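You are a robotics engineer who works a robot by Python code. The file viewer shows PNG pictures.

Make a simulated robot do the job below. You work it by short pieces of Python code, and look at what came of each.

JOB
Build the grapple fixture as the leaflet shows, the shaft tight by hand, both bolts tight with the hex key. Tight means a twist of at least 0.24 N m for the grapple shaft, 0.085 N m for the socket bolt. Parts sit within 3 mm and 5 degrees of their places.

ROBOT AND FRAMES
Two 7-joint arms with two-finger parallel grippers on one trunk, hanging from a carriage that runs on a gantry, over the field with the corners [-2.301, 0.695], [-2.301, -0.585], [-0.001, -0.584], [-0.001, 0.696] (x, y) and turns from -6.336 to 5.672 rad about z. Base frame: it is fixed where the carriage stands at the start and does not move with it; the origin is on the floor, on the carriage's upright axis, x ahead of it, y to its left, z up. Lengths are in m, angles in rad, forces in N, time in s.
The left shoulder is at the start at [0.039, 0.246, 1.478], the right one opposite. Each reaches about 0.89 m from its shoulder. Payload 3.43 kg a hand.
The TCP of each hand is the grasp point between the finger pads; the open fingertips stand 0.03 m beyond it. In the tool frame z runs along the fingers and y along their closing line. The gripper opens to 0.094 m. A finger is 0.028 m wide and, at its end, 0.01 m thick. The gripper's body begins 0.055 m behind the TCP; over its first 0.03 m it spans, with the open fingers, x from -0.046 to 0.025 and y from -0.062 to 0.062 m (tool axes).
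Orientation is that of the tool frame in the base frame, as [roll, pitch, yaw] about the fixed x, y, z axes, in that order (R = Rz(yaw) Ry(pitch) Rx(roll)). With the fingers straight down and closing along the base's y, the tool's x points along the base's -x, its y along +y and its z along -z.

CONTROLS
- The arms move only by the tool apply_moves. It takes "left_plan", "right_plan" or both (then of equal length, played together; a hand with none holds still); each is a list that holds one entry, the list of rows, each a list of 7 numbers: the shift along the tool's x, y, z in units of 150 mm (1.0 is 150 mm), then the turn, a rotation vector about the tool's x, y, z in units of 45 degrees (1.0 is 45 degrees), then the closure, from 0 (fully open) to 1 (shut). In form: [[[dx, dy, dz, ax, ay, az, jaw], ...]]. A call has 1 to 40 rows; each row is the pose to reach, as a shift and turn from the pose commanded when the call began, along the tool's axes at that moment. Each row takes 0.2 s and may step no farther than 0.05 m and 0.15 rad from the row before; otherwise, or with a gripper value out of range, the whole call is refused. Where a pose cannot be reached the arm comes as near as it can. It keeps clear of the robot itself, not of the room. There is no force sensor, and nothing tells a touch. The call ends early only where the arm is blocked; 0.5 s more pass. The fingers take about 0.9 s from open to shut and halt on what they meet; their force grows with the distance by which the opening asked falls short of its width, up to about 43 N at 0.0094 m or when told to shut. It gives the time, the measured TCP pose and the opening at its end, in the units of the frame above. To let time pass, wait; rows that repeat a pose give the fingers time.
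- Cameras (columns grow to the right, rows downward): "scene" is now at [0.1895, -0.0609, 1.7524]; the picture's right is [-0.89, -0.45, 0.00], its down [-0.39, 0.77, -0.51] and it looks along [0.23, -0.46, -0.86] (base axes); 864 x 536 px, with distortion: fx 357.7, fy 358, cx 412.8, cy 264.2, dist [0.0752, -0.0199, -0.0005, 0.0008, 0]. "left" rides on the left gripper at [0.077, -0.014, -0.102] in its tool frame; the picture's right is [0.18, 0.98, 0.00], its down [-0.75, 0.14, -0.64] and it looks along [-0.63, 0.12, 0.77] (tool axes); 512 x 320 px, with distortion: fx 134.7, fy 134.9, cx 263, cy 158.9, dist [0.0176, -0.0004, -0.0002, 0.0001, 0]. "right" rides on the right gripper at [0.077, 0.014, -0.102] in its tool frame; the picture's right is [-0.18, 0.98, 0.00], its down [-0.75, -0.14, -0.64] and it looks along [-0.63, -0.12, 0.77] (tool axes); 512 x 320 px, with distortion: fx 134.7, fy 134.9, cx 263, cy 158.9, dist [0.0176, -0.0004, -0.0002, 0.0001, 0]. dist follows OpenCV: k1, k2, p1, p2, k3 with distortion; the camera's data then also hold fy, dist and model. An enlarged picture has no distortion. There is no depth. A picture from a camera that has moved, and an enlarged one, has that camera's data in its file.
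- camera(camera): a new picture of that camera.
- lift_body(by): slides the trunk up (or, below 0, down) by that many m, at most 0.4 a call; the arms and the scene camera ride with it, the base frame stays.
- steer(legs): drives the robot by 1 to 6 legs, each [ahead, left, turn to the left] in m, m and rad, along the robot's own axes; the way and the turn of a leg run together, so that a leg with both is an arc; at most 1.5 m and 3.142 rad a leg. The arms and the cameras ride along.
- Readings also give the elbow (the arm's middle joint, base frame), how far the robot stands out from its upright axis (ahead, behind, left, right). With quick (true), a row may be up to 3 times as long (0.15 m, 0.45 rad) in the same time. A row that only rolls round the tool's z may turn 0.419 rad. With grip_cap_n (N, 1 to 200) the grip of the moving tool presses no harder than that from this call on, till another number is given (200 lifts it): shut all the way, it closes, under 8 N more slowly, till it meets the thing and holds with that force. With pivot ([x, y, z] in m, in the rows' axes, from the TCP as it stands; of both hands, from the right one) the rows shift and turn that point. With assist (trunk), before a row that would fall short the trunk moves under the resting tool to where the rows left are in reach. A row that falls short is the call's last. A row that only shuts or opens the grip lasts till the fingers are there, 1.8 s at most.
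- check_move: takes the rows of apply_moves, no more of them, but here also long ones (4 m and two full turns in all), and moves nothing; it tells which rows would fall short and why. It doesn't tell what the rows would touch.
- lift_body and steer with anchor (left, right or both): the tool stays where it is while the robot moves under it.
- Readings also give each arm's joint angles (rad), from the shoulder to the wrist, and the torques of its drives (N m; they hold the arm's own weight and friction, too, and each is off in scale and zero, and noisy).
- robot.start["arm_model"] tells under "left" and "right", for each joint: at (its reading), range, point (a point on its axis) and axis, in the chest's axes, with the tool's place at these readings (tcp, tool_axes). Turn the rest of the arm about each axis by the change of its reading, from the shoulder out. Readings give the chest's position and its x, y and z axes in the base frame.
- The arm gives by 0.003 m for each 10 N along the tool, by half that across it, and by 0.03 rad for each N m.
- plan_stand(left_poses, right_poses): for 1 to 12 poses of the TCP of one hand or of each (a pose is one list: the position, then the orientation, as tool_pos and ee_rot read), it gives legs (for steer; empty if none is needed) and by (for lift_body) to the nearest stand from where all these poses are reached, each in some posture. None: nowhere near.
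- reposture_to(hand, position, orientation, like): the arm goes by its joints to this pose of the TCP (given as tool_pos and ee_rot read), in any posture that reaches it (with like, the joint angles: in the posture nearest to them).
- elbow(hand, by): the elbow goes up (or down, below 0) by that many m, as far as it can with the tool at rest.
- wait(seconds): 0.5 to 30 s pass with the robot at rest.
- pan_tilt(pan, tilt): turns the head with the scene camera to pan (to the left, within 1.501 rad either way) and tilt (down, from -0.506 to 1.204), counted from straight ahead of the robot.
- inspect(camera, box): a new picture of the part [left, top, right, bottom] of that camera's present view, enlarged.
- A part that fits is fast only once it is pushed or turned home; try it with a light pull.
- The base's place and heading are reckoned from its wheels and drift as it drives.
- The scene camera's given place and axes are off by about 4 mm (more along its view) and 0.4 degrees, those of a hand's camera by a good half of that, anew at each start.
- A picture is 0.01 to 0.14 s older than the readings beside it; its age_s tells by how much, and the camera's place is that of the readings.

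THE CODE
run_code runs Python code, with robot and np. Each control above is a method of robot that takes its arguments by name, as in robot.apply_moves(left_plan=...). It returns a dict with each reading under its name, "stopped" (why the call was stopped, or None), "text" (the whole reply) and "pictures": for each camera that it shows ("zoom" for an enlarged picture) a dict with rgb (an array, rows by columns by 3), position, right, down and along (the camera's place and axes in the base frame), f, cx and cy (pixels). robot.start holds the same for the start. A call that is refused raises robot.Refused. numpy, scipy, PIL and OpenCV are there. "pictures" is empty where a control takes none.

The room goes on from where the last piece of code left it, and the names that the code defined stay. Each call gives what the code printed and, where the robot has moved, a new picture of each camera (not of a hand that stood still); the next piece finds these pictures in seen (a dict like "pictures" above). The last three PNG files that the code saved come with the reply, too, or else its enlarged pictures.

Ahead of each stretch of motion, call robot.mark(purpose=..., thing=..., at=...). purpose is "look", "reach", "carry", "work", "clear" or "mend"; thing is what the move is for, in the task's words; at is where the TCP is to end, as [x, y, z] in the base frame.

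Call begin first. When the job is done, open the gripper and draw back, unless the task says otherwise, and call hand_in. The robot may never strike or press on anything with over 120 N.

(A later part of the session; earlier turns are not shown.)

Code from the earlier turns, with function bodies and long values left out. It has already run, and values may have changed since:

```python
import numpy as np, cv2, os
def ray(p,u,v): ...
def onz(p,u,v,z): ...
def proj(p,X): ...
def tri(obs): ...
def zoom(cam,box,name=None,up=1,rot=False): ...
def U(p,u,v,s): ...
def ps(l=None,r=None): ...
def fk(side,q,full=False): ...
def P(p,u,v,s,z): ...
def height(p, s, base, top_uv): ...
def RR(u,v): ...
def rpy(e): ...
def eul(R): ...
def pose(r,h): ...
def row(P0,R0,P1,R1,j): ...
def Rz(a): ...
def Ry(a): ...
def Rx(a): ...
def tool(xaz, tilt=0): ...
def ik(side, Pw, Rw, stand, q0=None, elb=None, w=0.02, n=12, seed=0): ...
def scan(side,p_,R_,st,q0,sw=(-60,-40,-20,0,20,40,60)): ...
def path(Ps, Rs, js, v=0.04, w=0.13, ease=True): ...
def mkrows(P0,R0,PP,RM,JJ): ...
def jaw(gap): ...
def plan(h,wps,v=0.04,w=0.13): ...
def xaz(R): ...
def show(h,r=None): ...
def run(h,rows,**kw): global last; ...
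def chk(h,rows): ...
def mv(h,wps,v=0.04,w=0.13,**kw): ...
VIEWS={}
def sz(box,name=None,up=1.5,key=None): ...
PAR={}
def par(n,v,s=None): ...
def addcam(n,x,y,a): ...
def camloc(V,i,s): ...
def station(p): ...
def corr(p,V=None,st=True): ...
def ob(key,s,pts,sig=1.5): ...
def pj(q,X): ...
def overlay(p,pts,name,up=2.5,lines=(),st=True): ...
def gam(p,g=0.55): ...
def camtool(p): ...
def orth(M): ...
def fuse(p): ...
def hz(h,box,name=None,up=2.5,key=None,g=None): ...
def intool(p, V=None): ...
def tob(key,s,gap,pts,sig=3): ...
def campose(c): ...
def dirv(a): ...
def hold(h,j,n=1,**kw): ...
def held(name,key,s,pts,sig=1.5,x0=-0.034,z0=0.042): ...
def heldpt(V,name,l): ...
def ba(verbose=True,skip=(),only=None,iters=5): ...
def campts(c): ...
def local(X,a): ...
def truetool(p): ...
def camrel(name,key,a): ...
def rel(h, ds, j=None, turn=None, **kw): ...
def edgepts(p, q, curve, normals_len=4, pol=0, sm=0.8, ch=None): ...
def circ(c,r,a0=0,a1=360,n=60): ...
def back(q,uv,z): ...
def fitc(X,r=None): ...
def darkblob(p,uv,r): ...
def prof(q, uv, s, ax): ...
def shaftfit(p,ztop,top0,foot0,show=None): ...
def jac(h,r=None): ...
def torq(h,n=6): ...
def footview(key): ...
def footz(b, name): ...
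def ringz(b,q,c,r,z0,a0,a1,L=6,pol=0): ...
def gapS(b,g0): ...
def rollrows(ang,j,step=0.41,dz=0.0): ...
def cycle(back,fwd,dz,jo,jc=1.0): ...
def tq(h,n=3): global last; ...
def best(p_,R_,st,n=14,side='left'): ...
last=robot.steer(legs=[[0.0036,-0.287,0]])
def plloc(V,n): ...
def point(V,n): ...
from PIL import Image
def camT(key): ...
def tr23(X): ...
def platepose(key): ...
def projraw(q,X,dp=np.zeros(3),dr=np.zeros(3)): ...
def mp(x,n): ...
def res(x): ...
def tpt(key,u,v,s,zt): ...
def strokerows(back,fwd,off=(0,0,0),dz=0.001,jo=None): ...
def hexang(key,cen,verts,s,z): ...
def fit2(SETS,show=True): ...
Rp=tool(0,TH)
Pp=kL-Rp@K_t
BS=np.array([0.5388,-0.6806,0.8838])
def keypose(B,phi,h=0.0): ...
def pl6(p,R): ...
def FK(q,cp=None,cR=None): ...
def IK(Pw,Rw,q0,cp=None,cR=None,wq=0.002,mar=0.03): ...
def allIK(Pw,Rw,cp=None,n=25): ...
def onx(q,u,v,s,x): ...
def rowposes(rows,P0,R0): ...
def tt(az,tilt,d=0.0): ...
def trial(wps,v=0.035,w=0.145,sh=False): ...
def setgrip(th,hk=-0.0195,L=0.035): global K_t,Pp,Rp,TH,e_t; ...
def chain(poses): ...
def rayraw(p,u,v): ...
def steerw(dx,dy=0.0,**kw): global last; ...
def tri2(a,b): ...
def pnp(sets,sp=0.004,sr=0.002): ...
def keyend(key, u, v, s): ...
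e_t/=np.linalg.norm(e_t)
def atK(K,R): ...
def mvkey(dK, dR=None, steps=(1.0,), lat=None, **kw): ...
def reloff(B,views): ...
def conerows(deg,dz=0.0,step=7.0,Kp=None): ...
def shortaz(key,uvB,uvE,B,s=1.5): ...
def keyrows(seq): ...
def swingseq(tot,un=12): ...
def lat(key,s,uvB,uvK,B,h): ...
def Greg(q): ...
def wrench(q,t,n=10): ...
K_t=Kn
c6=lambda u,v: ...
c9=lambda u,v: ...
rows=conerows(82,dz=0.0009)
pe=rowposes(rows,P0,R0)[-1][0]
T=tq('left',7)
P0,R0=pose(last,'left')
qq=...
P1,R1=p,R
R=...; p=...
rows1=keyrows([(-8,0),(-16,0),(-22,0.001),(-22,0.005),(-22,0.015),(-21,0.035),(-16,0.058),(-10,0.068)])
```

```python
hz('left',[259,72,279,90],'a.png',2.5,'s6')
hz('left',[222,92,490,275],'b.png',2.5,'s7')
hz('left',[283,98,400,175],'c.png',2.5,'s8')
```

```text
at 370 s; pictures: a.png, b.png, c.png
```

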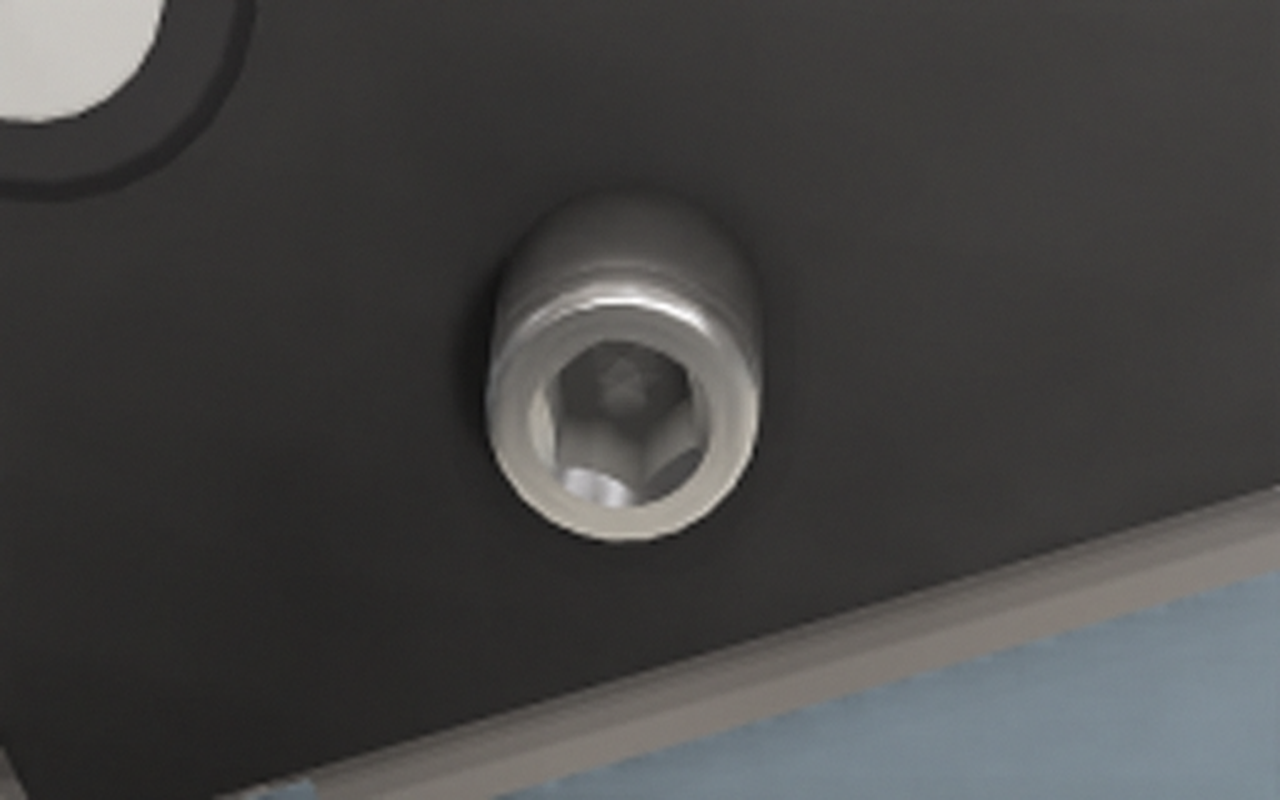

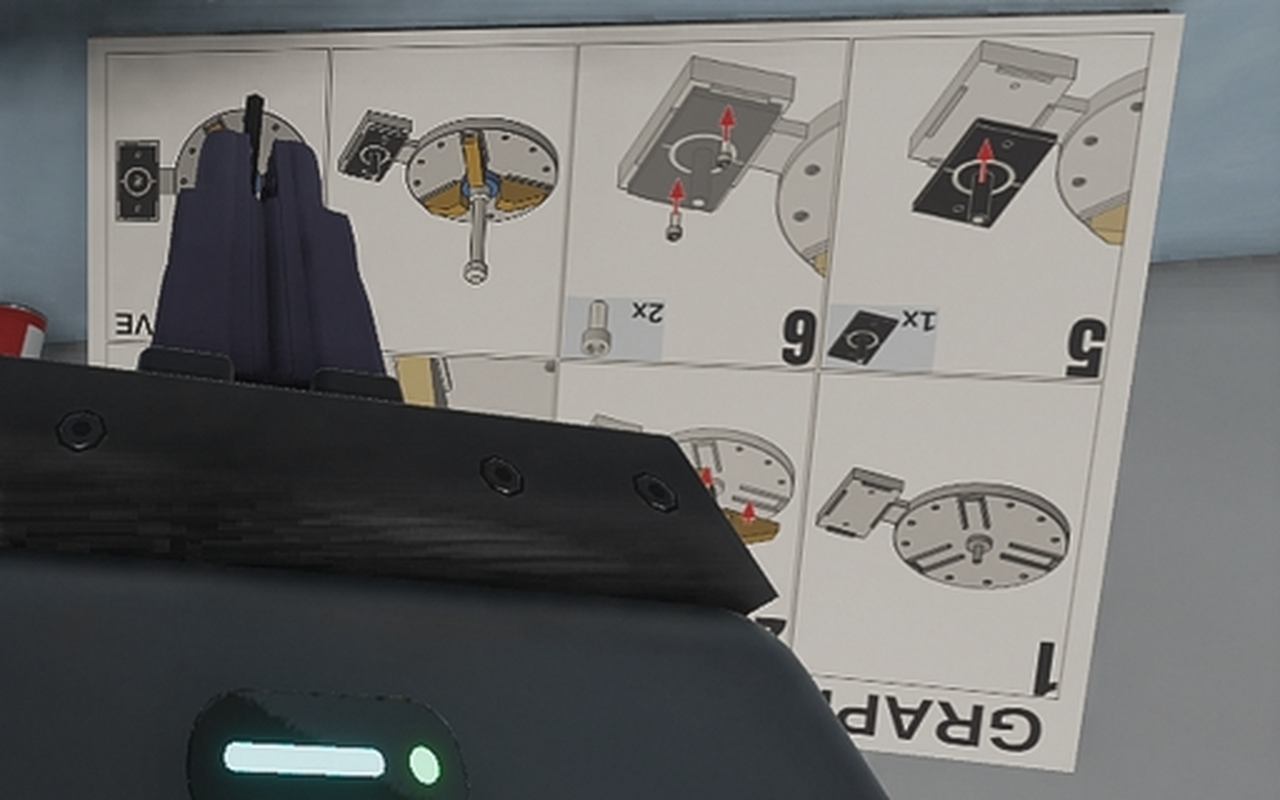

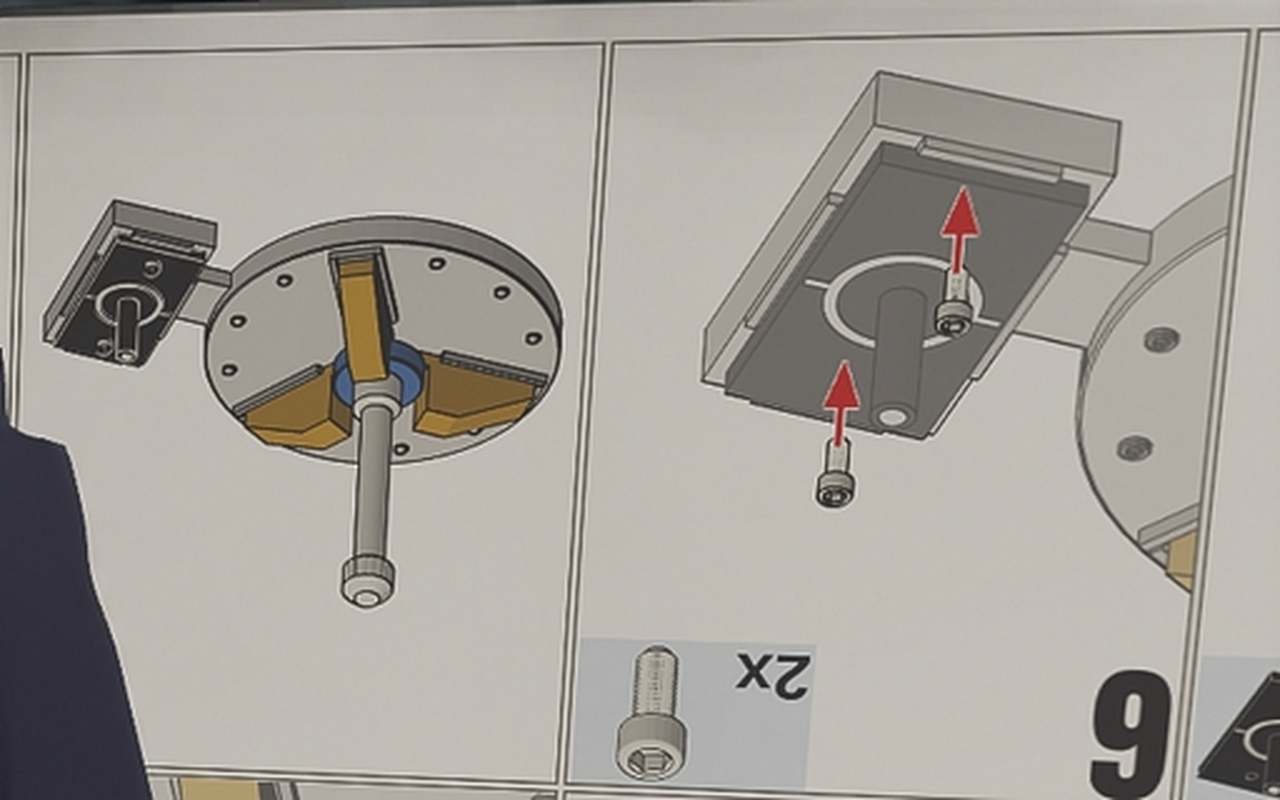

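```python
hexang('s6',(622,420),[(638,498),(560,476),(703,445),(688,366),(549,392)],2.5,BS[2]-0.0003)
steerw(-0.3)
rows,ok=trial([(Pp+[0,0,0.035],tool(0,65))],sh=True)
```

```text
centre [ 0.5385 -0.6822  0.8835] verts [[-98.3377, 0.0031], [-154.949, 0.0032], [-36.5314, 0.0031], [22.2804, 0.0032], [139.4059, 0.0028]] vertex azimuth mod 60: 22.4
[-0.4869, -0.5711, -1.614] None [ 0.2523 -0.6636  1.0081] 372.6
14 rows: every row is in reach
14 every row is in reach
[ 0.252 -0.664  1.004] [ 0.7   2.02 -2.02  1.44  0.03  0.71  0.88] 0.0
[ 0.251 -0.664  0.997] [ 0.61  2.03 -1.94  1.52 -0.03  0.55  0.79] 0.0
[ 0.25  -0.663  0.99 ] [ 0.55  2.03 -1.88  1.59 -0.08  0.4   0.71] 0.0
[ 0.249 -0.663  0.983] [ 0.5   2.03 -1.83  1.66 -0.13  0.23  0.65] 0.0
[ 0.248 -0.663  0.976] [ 0.47  2.02 -1.79  1.71 -0.17  0.06  0.58] 0.0
[ 0.247 -0.663  0.97 ] [ 0.44  2.   -1.76  1.76 -0.21 -0.11  0.53] 0.0
[ 0.246 -0.663  0.963] [ 0.42  1.97 -1.74  1.8  -0.24 -0.28  0.48] 0.0
[ 0.245 -0.663  0.956] [ 0.4   1.92 -1.72  1.83 -0.27 -0.46  0.44] 0.0
[ 0.244 -0.663  0.949] [ 0.38  1.87 -1.72  1.84 -0.29 -0.63  0.4 ] 0.0
[ 0.243 -0.663  0.942] [ 0.37  1.81 -1.72  1.84 -0.31 -0.79  0.36] 0.0
[ 0.242 -0.663  0.935] [ 0.35  1.74 -1.72  1.82 -0.33 -0.95  0.32] 0.0
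[ 0.242 -0.663  0.928] [ 0.34  1.67 -1.73  1.79 -0.35 -1.11  0.29] 0.0
[ 0.241 -0.663  0.922] [ 0.33  1.6  -1.74  1.75 -0.36 -1.23  0.26] 0.0
[ 0.24  -0.663  0.919] [ 0.32  1.57 -1.75  1.73 -0.37 -1.29  0.24] 0.0
at 373 s; pictures: scene, right, left
```

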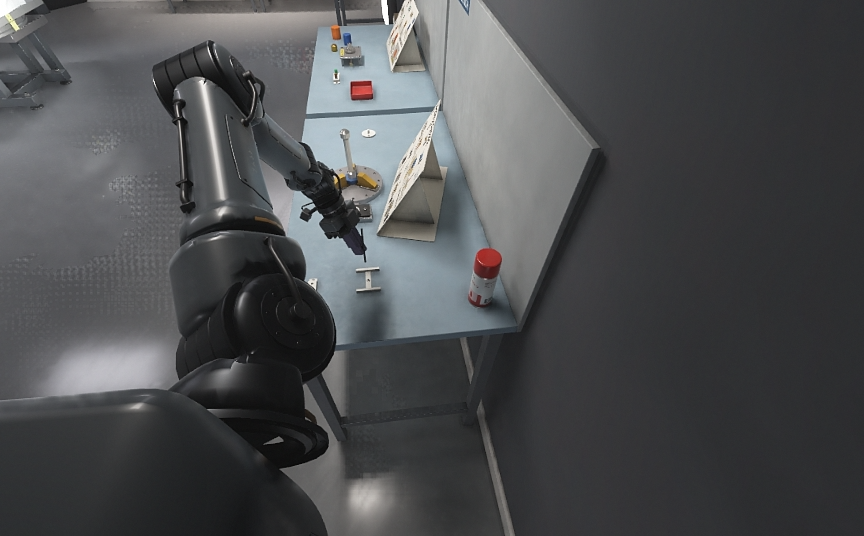

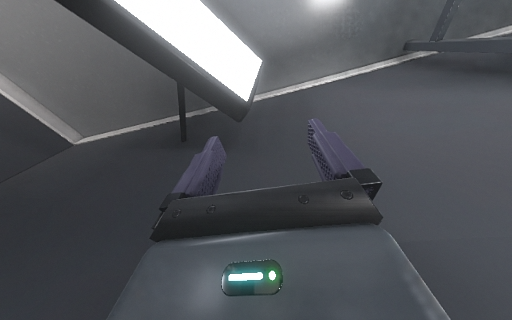

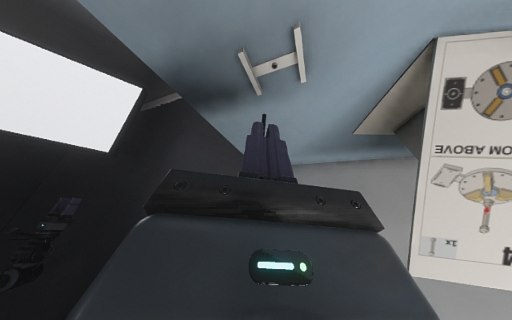

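```python
hz('left',[228,15,315,100],'a.png',2.5,'r0')
sz([348,228,390,298],'b.png',1.5,'r0s')
```

```text
at 373 s; pictures: a.png, b.png
```

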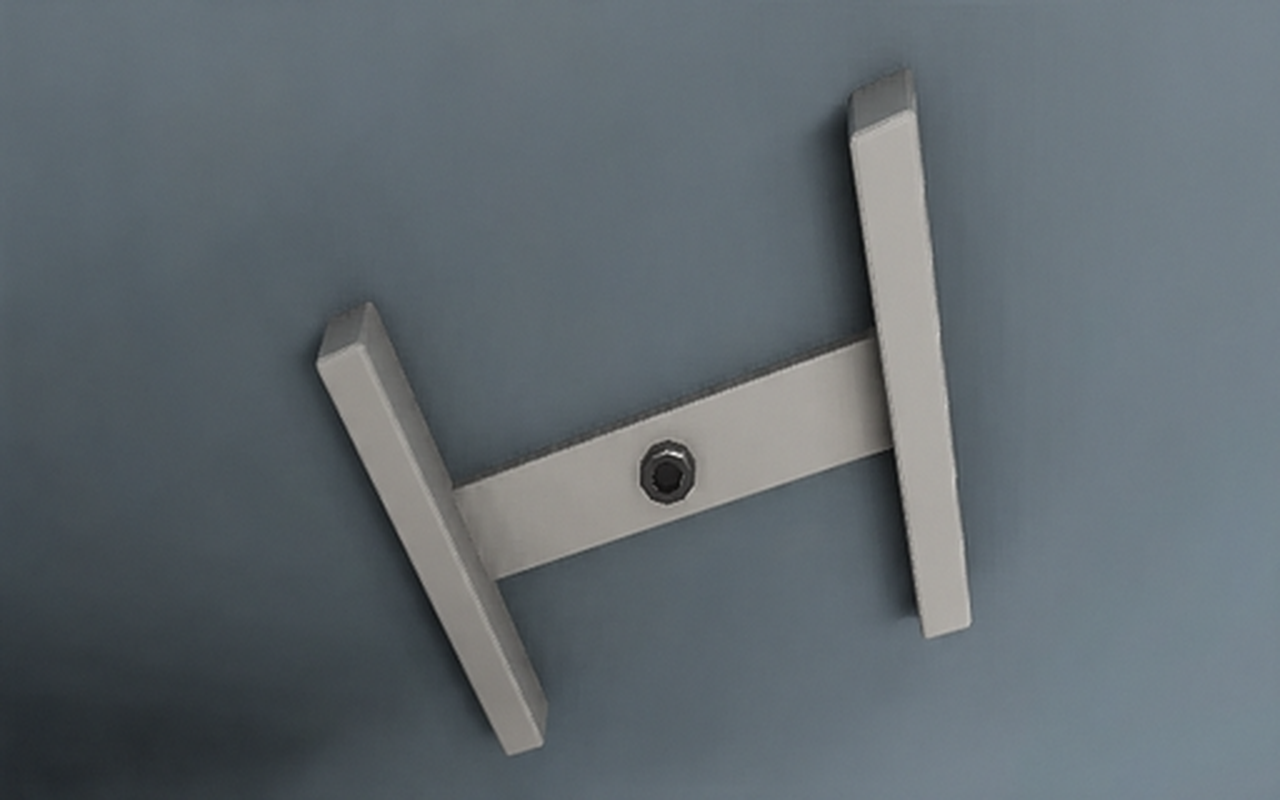

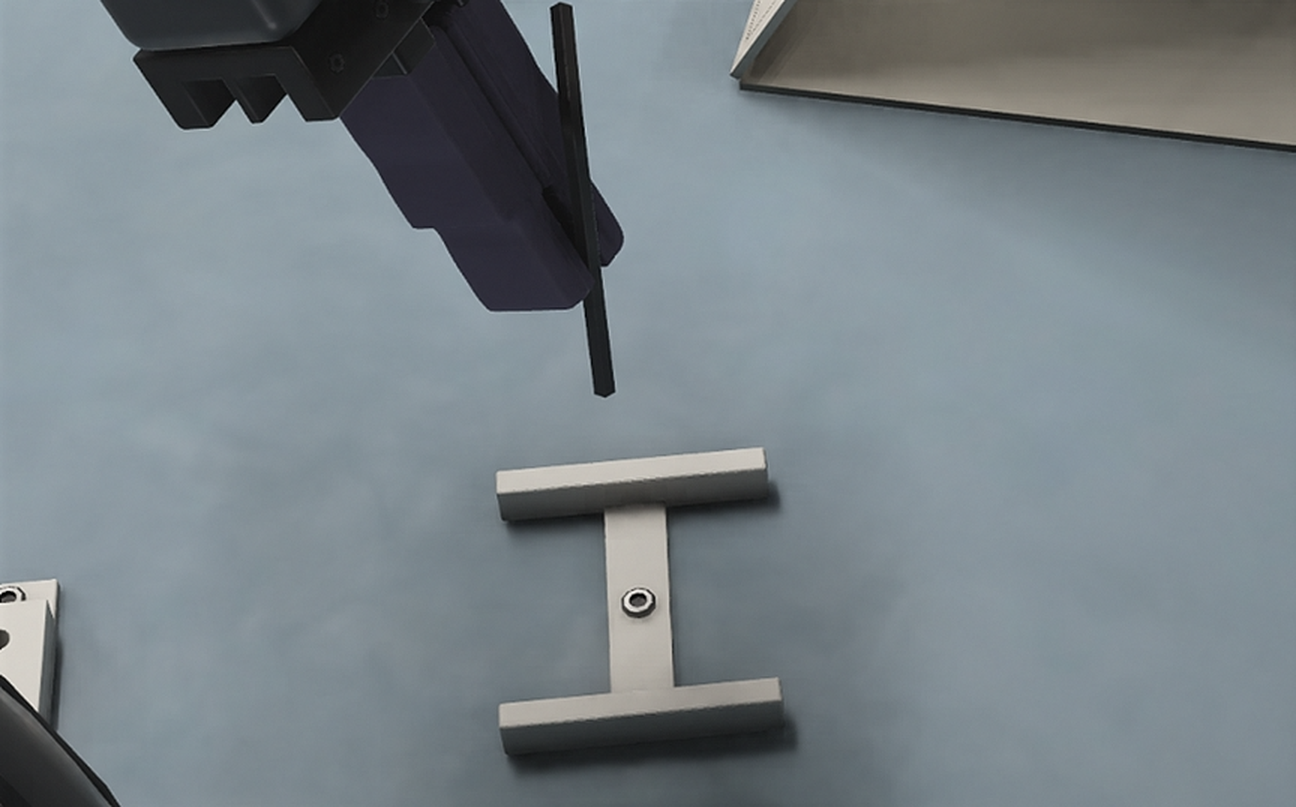

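```python
print([k for k in PAR if isinstance(k,str)][:120])
for n in ['eSE','eSW','eNE','eNW','wSE','wSW','wNE','wNW','rs']:
    try: print(n,point(PAR,n))
    except Exception as e: print(n,'-',repr(e))
q_=corr(VIEWS['r0'])
obs={'eNE':(915,108),'eNW':(854,137),'eSE':(971,625),'eSW':(924,638),'wNE':(362,343),'wNW':(318,366),'wSE':(542,745),'wSW':(509,755)}
for k,uv in obs.items(): print(k,P(q_,uv[0],uv[1],2.5,0.8627))
```

```text
['left0', 'left1', 'left2', 'left3', 'left4', 'left5', 'scene0', 'scene1', 'scene2', 'scene3', 'scene4', 'scene5', 'bx', 'by', 'byaw', 'zs', 'rs', 'hx', 'hy', 'ex', 'wx', 'cy', 'dz', 'zt', 'left@0.4780,-0.6354,1.23780', 'left@0.4780,-0.6354,1.23781', 'left@0.4780,-0.6354,1.23782', 'left@0.4780,-0.6354,1.23783', 'left@0.4780,-0.6354,1.23784', 'left@0.4780,-0.6354,1.23785', 'scene@-0.2192,-0.7392,1.66920', 'scene@-0.2192,-0.7392,1.66921', 'scene@-0.2192,-0.7392,1.66922', 'scene@-0.2192,-0.7392,1.66923', 'scene@-0.2192,-0.7392,1.66924', 'scene@-0.2192,-0.7392,1.66925', 'plL', 'plW', 'plT', 'plH', 'plx', 'ply', 'pla', 'left@0.1516,-0.4411,1.04650', 'left@0.1516,-0.4411,1.04651', 'left@0.1516,-0.4411,1.04652', 'left@0.1516,-0.4411,1.04653', 'left@0.1516,-0.4411,1.04654', 'left@0.1516,-0.4411,1.04655', 'bAx', 'bAy', 'bAz', 'left@0.5248,-0.5635,1.04970', 'left@0.5248,-0.5635,1.04971', 'left@0.5248,-0.5635,1.04972', 'left@0.5248,-0.5635,1.04973', 'left@0.5248,-0.5635,1.04974', 'left@0.5248,-0.5635,1.04975', 'left@0.1549,-0.4394,1.00810', 'left@0.1549,-0.4394,1.00811', 'left@0.1549,-0.4394,1.00812', 'left@0.1549,-0.4394,1.00813', 'left@0.1549,-0.4394,1.00814', 'left@0.1549,-0.4394,1.00815', 'left@0.5233,-0.5605,1.02860', 'left@0.5233,-0.5605,1.02861', 'left@0.5233,-0.5605,1.02862', 'left@0.5233,-0.5605,1.02863', 'left@0.5233,-0.5605,1.02864', 'left@0.5233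,-0.5605,1.02865', 'left@0.1461,-0.5636,1.01900', 'left@0.1461,-0.5636,1.01901', 'left@0.1461,-0.5636,1.01902', 'left@0.1461,-0.5636,1.01903', 'left@0.1461,-0.5636,1.01904', 'left@0.1461,-0.5636,1.01905', 'bBx', 'bBy', 'bBz', 'left@0.4612,-0.5850,1.03210', 'left@0.4612,-0.5850,1.03211', 'left@0.4612,-0.5850,1.03212', 'left@0.4612,-0.5850,1.03213', 'left@0.4612,-0.5850,1.03214', 'left@0.4612,-0.5850,1.03215', 'left@0.3757,-0.4642,1.01980', 'left@0.3757,-0.4642,1.01981', 'left@0.3757,-0.4642,1.01982', 'left@0.3757,-0.4642,1.01983', 'left@0.3757,-0.4642,1.01984', 'left@0.3757,-0.4642,1.01985', 'left@0.4618,-0.6665,1.03300', 'left@0.4618,-0.6665,1.03301', 'left@0.4618,-0.6665,1.03302', 'left@0.4618,-0.6665,1.03303', 'left@0.4618,-0.6665,1.03304', 'left@0.4618,-0.6665,1.03305', 'kLx', 'kLy', 'kLz', 'k5x', 'k5y', 'k5z', 'kSx', 'kSy', 'kSz', 'wNEx', 'wNEy', 'wNEz', 'wSEx', 'wSEy', 'wSEz', 'wSWx', 'wSWy', 'wSWz', 'wNWx', 'wNWy', 'wNWz', 'eNEx', 'eNEy']
eSE [ 0.2904 -0.7128  0.8625]
eSW [ 0.2829 -0.7129  0.8629]
eNE [ 0.2903 -0.6435  0.8624]
eNW [ 0.2827 -0.6433  0.8628]
wSE [ 0.2146 -0.7129  0.8626]
wSW [ 0.2073 -0.713   0.8628]
wNE [ 0.2146 -0.6434  0.8627]
wNW [ 0.2071 -0.6434  0.8627]
rs [ 0.2484 -0.6782  0.8561]
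eNE [ 0.2916 -0.6446  0.8627]
eNW [ 0.2844 -0.6449  0.8627]
eSE [ 0.2915 -0.7138  0.8627]
eSW [ 0.284  -0.7138  0.8627]
wNE [ 0.2159 -0.6448  0.8627]
wNW [ 0.2085 -0.6453  0.8627]
wSE [ 0.2155 -0.7138  0.8627]
wSW [ 0.2088 -0.714   0.8627]
at 373 s; pictures: none, as the robot has not moved
```

```python
Pt,Rt=pnp([('r0',2.5,[(point(PAR,k),uv) for k,uv in obs.items()])])
P0,R0=pose(last,'left'); off=P0-Pt; print('reading - true',off)
tgt=Pp+[0.0013,-0.0012,0.0008]
rows,ok=trial([(tgt+[0,0,0.030],tool(0,60)),(tgt+[0,0,0.011],tool(0,65))])
Ks=[p+R@K_t for p,R in rowposes(rows,P0,R0)]; print(np.round(Ks,3))
if ok: run('left',rows)
hz('left',[215,70,315,135],'a.png',2.5,'r1')
sz([348,258,390,298],'b.png',1.5,'r1s')
```

```text
dp [-1.5  1.9  0.5 -1.4 -1.3  0.6] sd [0.4 0.4 0.5 1.8 1.8 1.3] res [-0.4  1.1 -2.1 -0.6  0.4 -0.2  0.6  1.4  0.5 -0.  -0.6 -2.4  2.1 -0.
  0.1  0.9]
reading - true [ 0.0028 -0.0018 -0.0014]
14 rows: every row is in reach
14 every row is in reach
[[ 0.245 -0.678  0.945]
 [ 0.249 -0.674  0.942]
 [ 0.254 -0.67   0.939]
 [ 0.26  -0.667  0.936]
 [ 0.265 -0.664  0.933]
 [ 0.271 -0.662  0.929]
 [ 0.277 -0.66   0.925]
 [ 0.282 -0.659  0.92 ]
 [ 0.287 -0.659  0.915]
 [ 0.292 -0.66   0.909]
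 [ 0.296 -0.661  0.903]
 [ 0.3   -0.663  0.896]
 [ 0.302 -0.664  0.888]
 [ 0.304 -0.664  0.877]]
left P [ 0.2403 -0.6633  0.8973] xaz -0.00 z [ 0.9061 -0.0026 -0.423 ] gap 0.0042 | q [ 0.19  1.5  -1.64  1.66 -0.34 -1.28  0.23] elb [ 0.09 -0.64  1.34] chest [-0.4869, -0.5711, 1.3881] t 376.6 stopped None
at 377 s; pictures: scene, left, a.png, b.png
```

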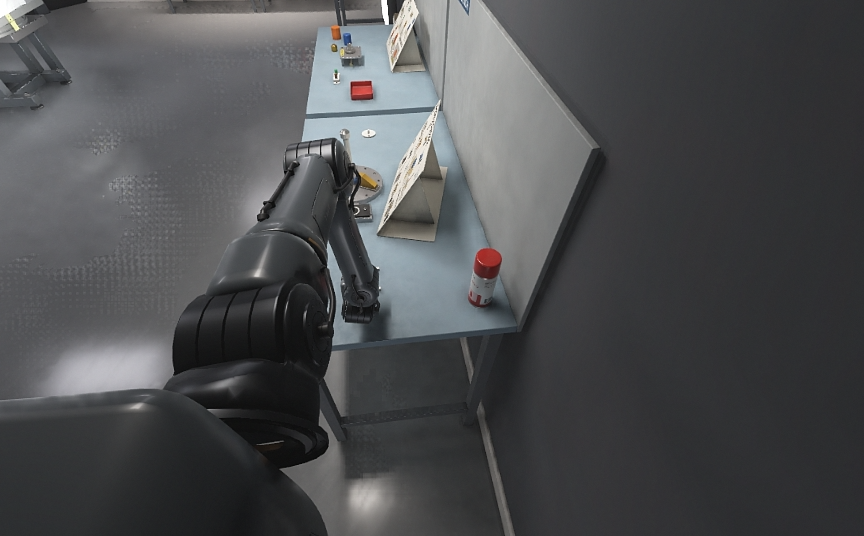

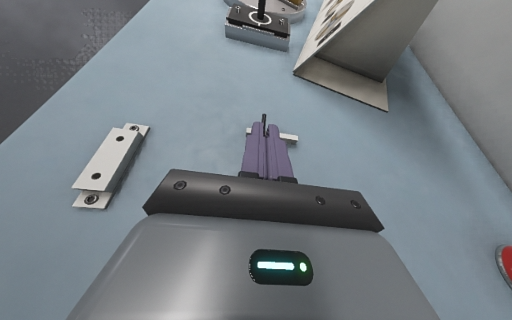

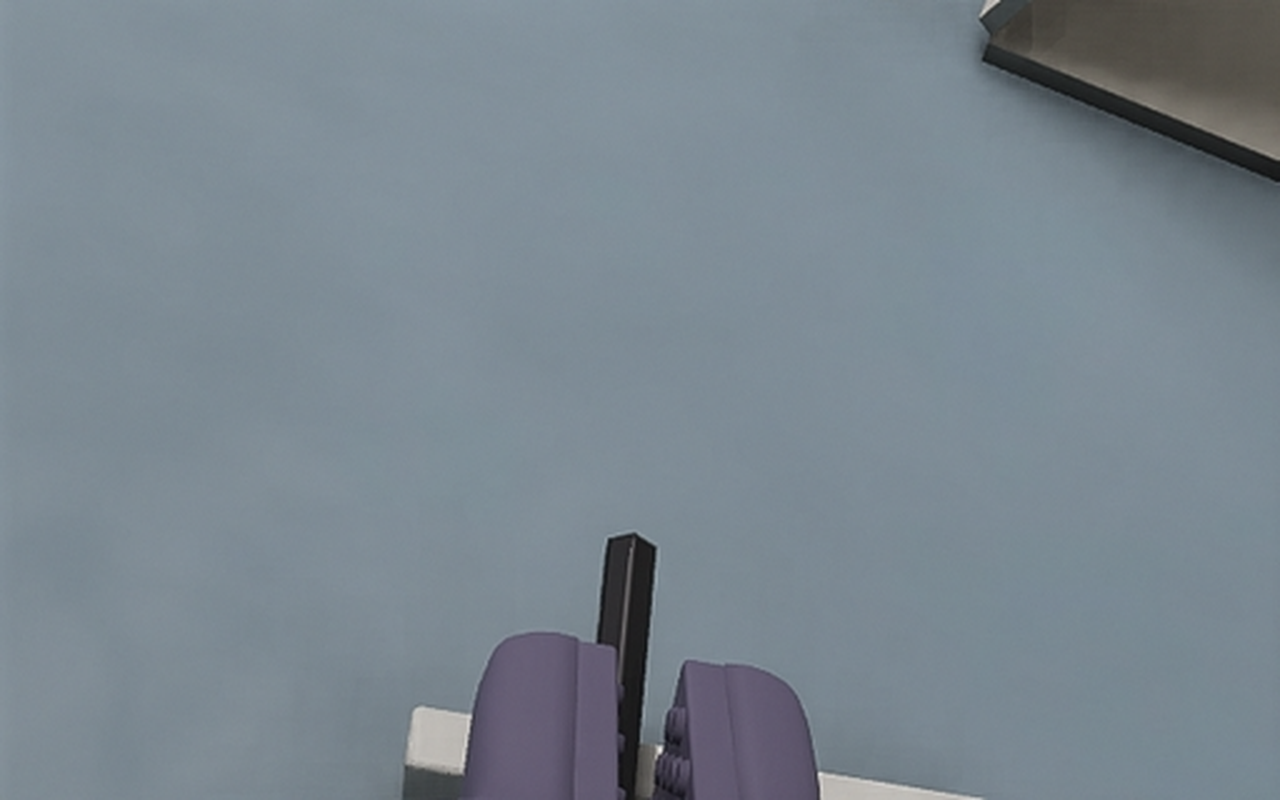

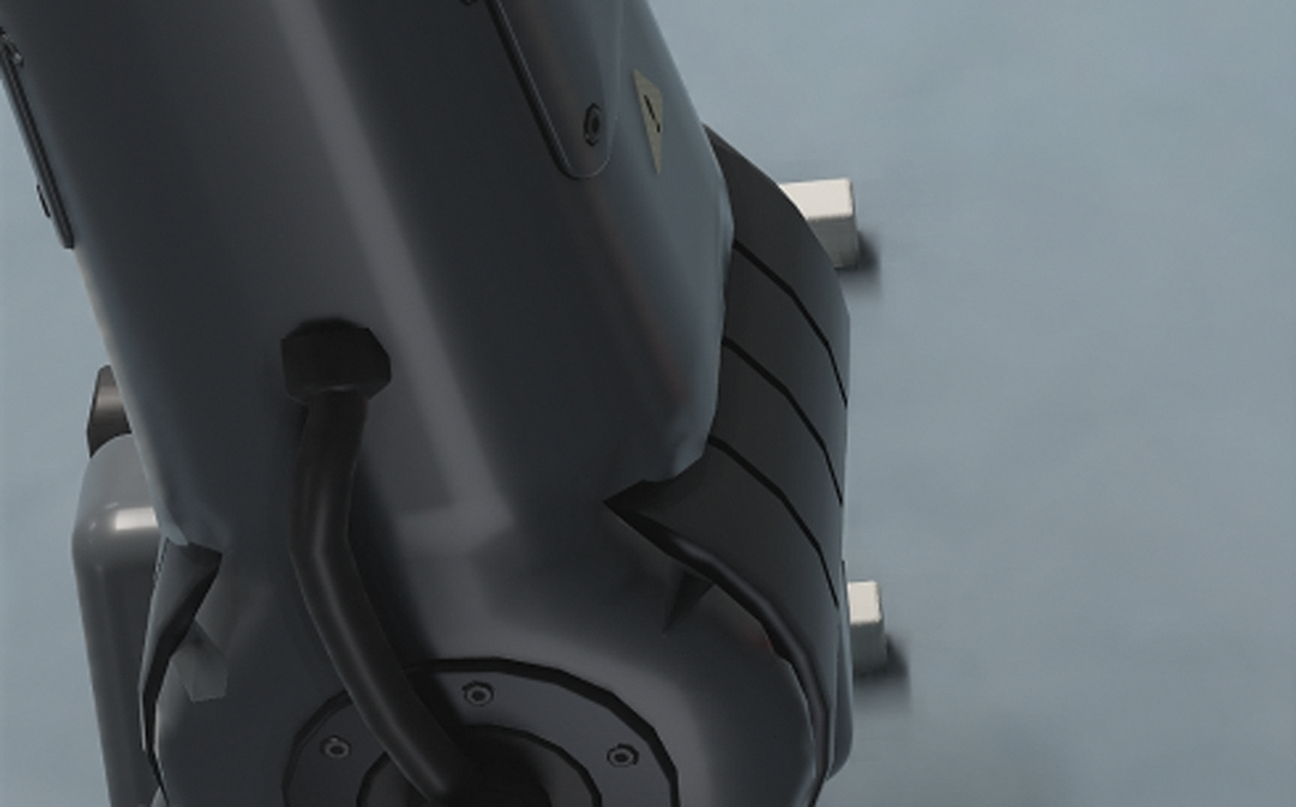

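```python
hz('left',[240,112,304,150],'a.png',2.5,'r2')
q_=corr(VIEWS['r2'])
for n in ['eNE','eNW','eSE','eSW']: print(n,(projraw(q_,point(PAR,n))+.5)*2.5-.5)
print([ (k,VIEWS[k].get('tool',[None])[0]) for k in VIEWS if VIEWS[k].get('hand')=='left' and abs(VIEWS[k]['tool'][0][0]-0.24)<0.03 and VIEWS[k]['tool'][0][2]<0.95])
```

```text
eNE [124.6088 324.1842]
eNW [106.2696 416.3101]
eSE [1144.3803  490.0209]
eSW [1152.639   579.7596]
[('N1', array([ 0.2237, -0.577 ,  0.9172])), ('N1key', array([ 0.2237, -0.577 ,  0.9172])), ('N1B', array([ 0.2237, -0.577 ,  0.9172])), ('N1z', array([ 0.2237, -0.577 ,  0.9172])), ('N2', array([ 0.2231, -0.5778,  0.8957])), ('N3', array([ 0.2237, -0.5754,  0.8945])), ('K1', array([ 0.2438, -0.6627,  0.9482])), ('K1z', array([ 0.2438, -0.6627,  0.9482])), ('K1r', array([ 0.2438, -0.6627,  0.9482])), ('K2z', array([ 0.2397, -0.6637,  0.9044])), ('K2p', array([ 0.2397, -0.6637,  0.9044])), ('K3z', array([ 0.2397, -0.6636,  0.8833])), ('K4z', array([ 0.2403, -0.6633,  0.8829])), ('K4zz', array([ 0.2403, -0.6633,  0.8829])), ('r1', array([ 0.2402, -0.6636,  0.8968])), ('r2', array([ 0.2402, -0.6636,  0.8968]))]
at 377 s; pictures: a.png
```

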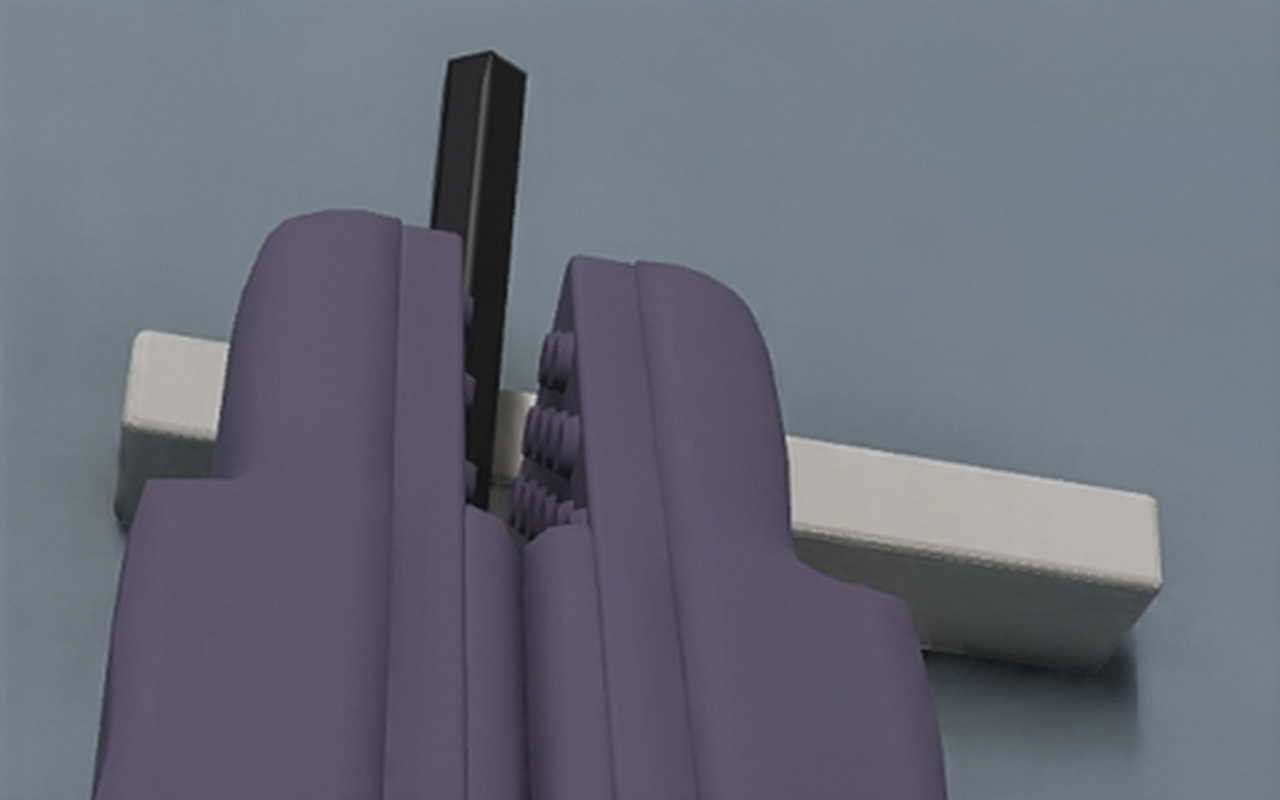

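```python
Pt,Rt=pnp([('r2',2.5,[(point(PAR,'eNE'),(140,330)),(point(PAR,'eNW'),(122,422)),(point(PAR,'eSE'),(1156,495)),(point(PAR,'eSW'),(1161,585))])],sp=0.002)
print(Pt,Pp-Pt,'K',Pt+Rt@K_t,'axis',Rt@e_t, truetool(VIEWS['r2'])[0])
Image.fromarray(VIEWS['K4z']['rgb']).resize((1280,800),Image.LANCZOS).save('a.png')
```

```text
dp [-0.2  1.   0.6  0.1 -0.   0.2] sd [0.5 0.4 0.6 1.9 2.  1.9] res [-0.1  0.  -0.1  0.  -0.3  0.   0.5 -0.1]
[ 0.24   -0.6626  0.8974] [ 0.0003 -0.0004 -0.0132] K [ 0.3022 -0.6629  0.8779] axis [ 1.     -0.0016  0.001 ] [ 0.2402 -0.6636  0.8968]
at 377 s; pictures: a.png
```

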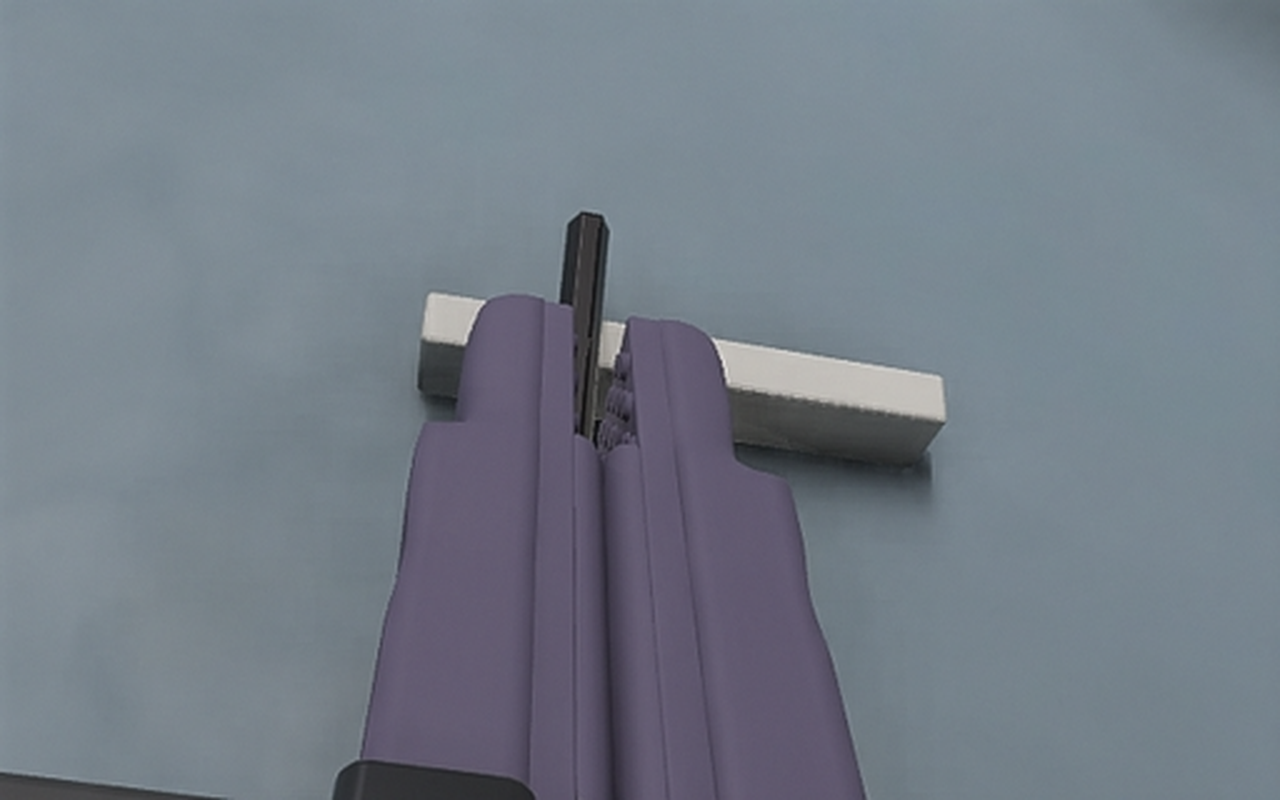

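```python
robot.mark(purpose='carry',thing='hex key',at=[0.2406,-0.6633,0.885])
rel('left',[[0.0003,0,-0.006],[0.0003,0,-0.0105],[0.0003,0,-0.0123]])
p=hz('left',[240,105,304,143],'a.png',2.5,'r3')
q_=corr(VIEWS['r3'])
for n in ['eNE','eNW','eSE','eSW']: print(n,(projraw(q_,point(PAR,n))+.5)*2.5-.5)
print(jaw(0.018),jaw(0.008),jaw(0.012))
```

```text
left P [ 0.2431 -0.6625  0.886 ] xaz 0.06 z [ 0.9078 -0.0027 -0.4194] gap 0.0042 | q [ 0.18  1.47 -1.64  1.62 -0.32 -1.28  0.23] elb [ 0.09 -0.65  1.32] chest [-0.4865, -0.5712, 1.3883] t 377.4 stopped None
eNE [152.9457 378.2971]
eNW [134.1173 473.7721]
eSE [1228.4954  558.3746]
eSW [1239.1528  651.4838]
0.8085106382978724 0.9148936170212766 0.8723404255319149
at 377 s; pictures: scene, left, a.png
```

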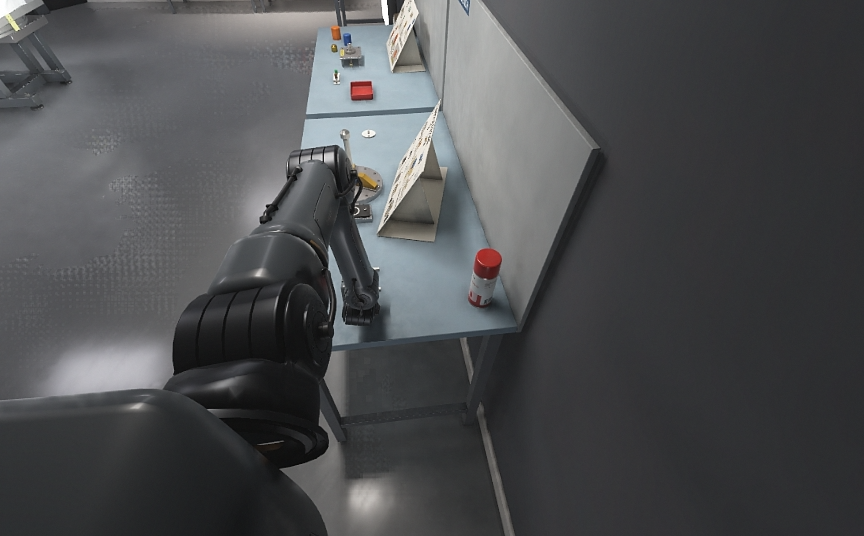

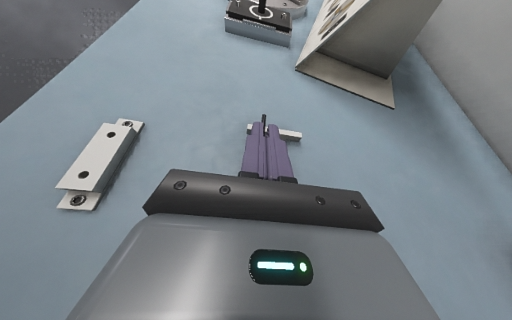

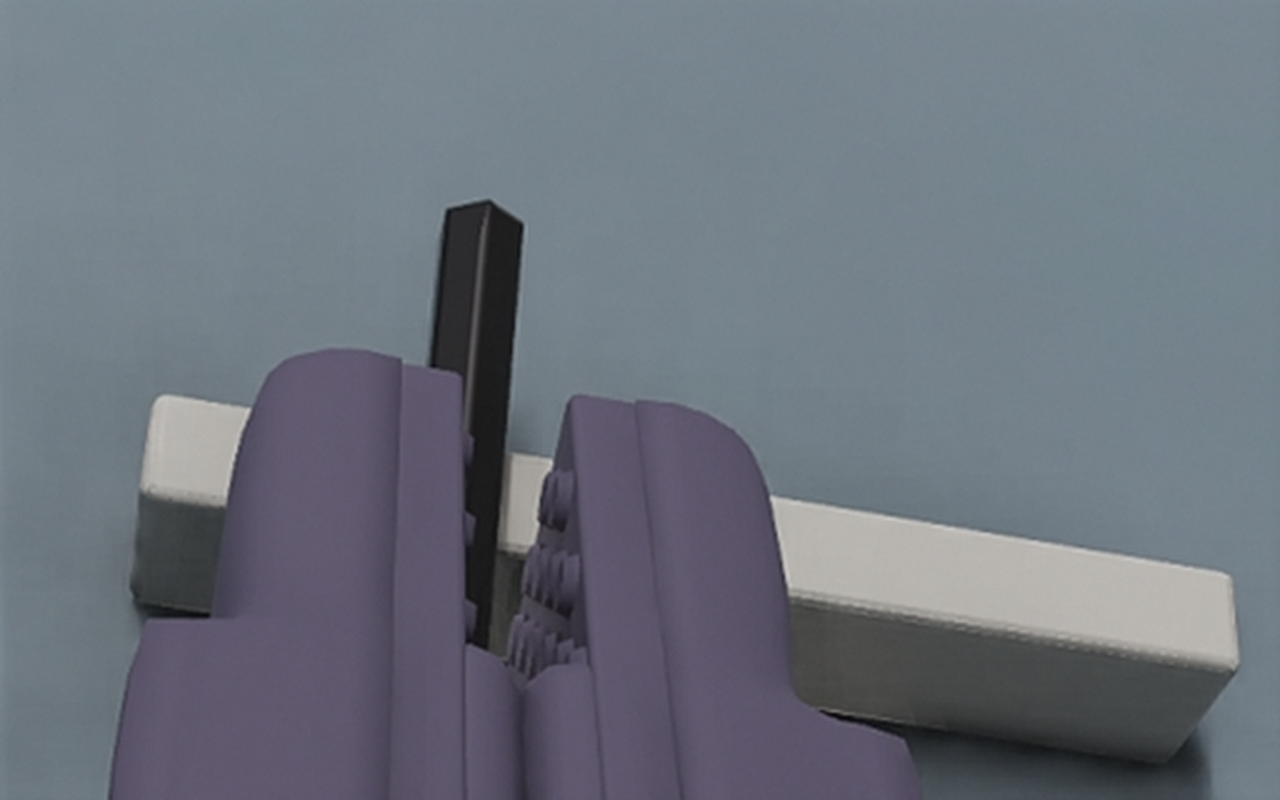

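```python
Pt,Rt=pnp([('r3',2.5,[(point(PAR,'eNE'),(157,394)),(point(PAR,'eNW'),(138,488)),(point(PAR,'eSE'),(1230,572)),(point(PAR,'eSW'),(1240,667))])],sp=0.002)
print(Pt,Pp-Pt,'K',Pt+Rt@K_t,'axis',Rt@e_t, truetool(VIEWS['r3'])[0])
print('short arm x', (Pt+Rt@(K_t-e_t*0.0919)))
print(point(PAR,'kL'),point(PAR,'k5'),point(PAR,'kS'))
wrench(last['left_joint angles'],last['left_joint torques'],1)
sz([348,258,390,298],'b.png',1.5,'r3s')
hz('right',[0,0,512,320],'c.png',1.5) if False else None
```

```text
dp [ 0.6  0.3  0.6 -0.  -0.1  0.2] sd [0.5 0.4 0.6 1.9 2.  1.9] res [-0.1 -0.1 -0.   0.2 -0.   0.1  0.1 -0.3]
[ 0.242  -0.6619  0.8868] [-0.0017 -0.0011 -0.0026] K [ 0.3043 -0.6622  0.8676] axis [ 1.     -0.0012  0.0052] [ 0.2414 -0.6623  0.8862]
short arm x [ 0.2124 -0.6621  0.8671]
[ 0.3027 -0.663   0.8659] [ 0.2557 -0.6631  0.8684] [ 0.2107 -0.6967  0.8662]
F [ 1.4  0.6 -4.9] twist (clockwise) -0.021 +- 0.149
at 377 s; pictures: b.png
```

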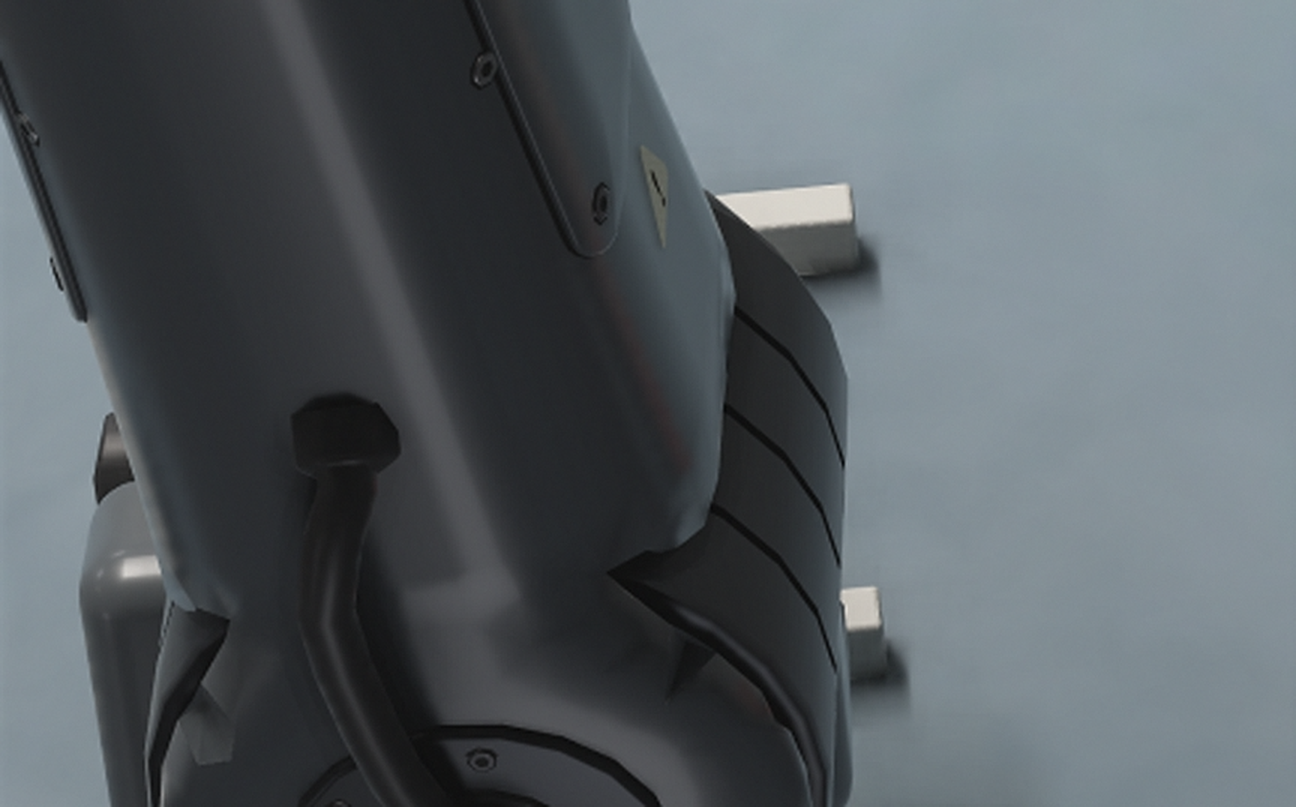

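```python
robot.mark(purpose='clear',thing='hex key',at=[0.22,-0.663,0.99])
run('left',[[0,0,0,0,0,0,jaw(g)] for g in (0.005,0.009,0.014,0.020)])
hz('left',[235,105,309,150],'a.png',2.5,'r4')
```

```text
left P [ 0.2416 -0.6634  0.8846] xaz -0.00 z [ 0.9074 -0.0006 -0.4203] gap 0.0199 | q [ 0.18  1.47 -1.64  1.61 -0.32 -1.27  0.22] elb [ 0.09 -0.65  1.32] chest [-0.4868, -0.5711, 1.3881] t 378.5 stopped None
at 379 s; pictures: scene, left, a.png
```

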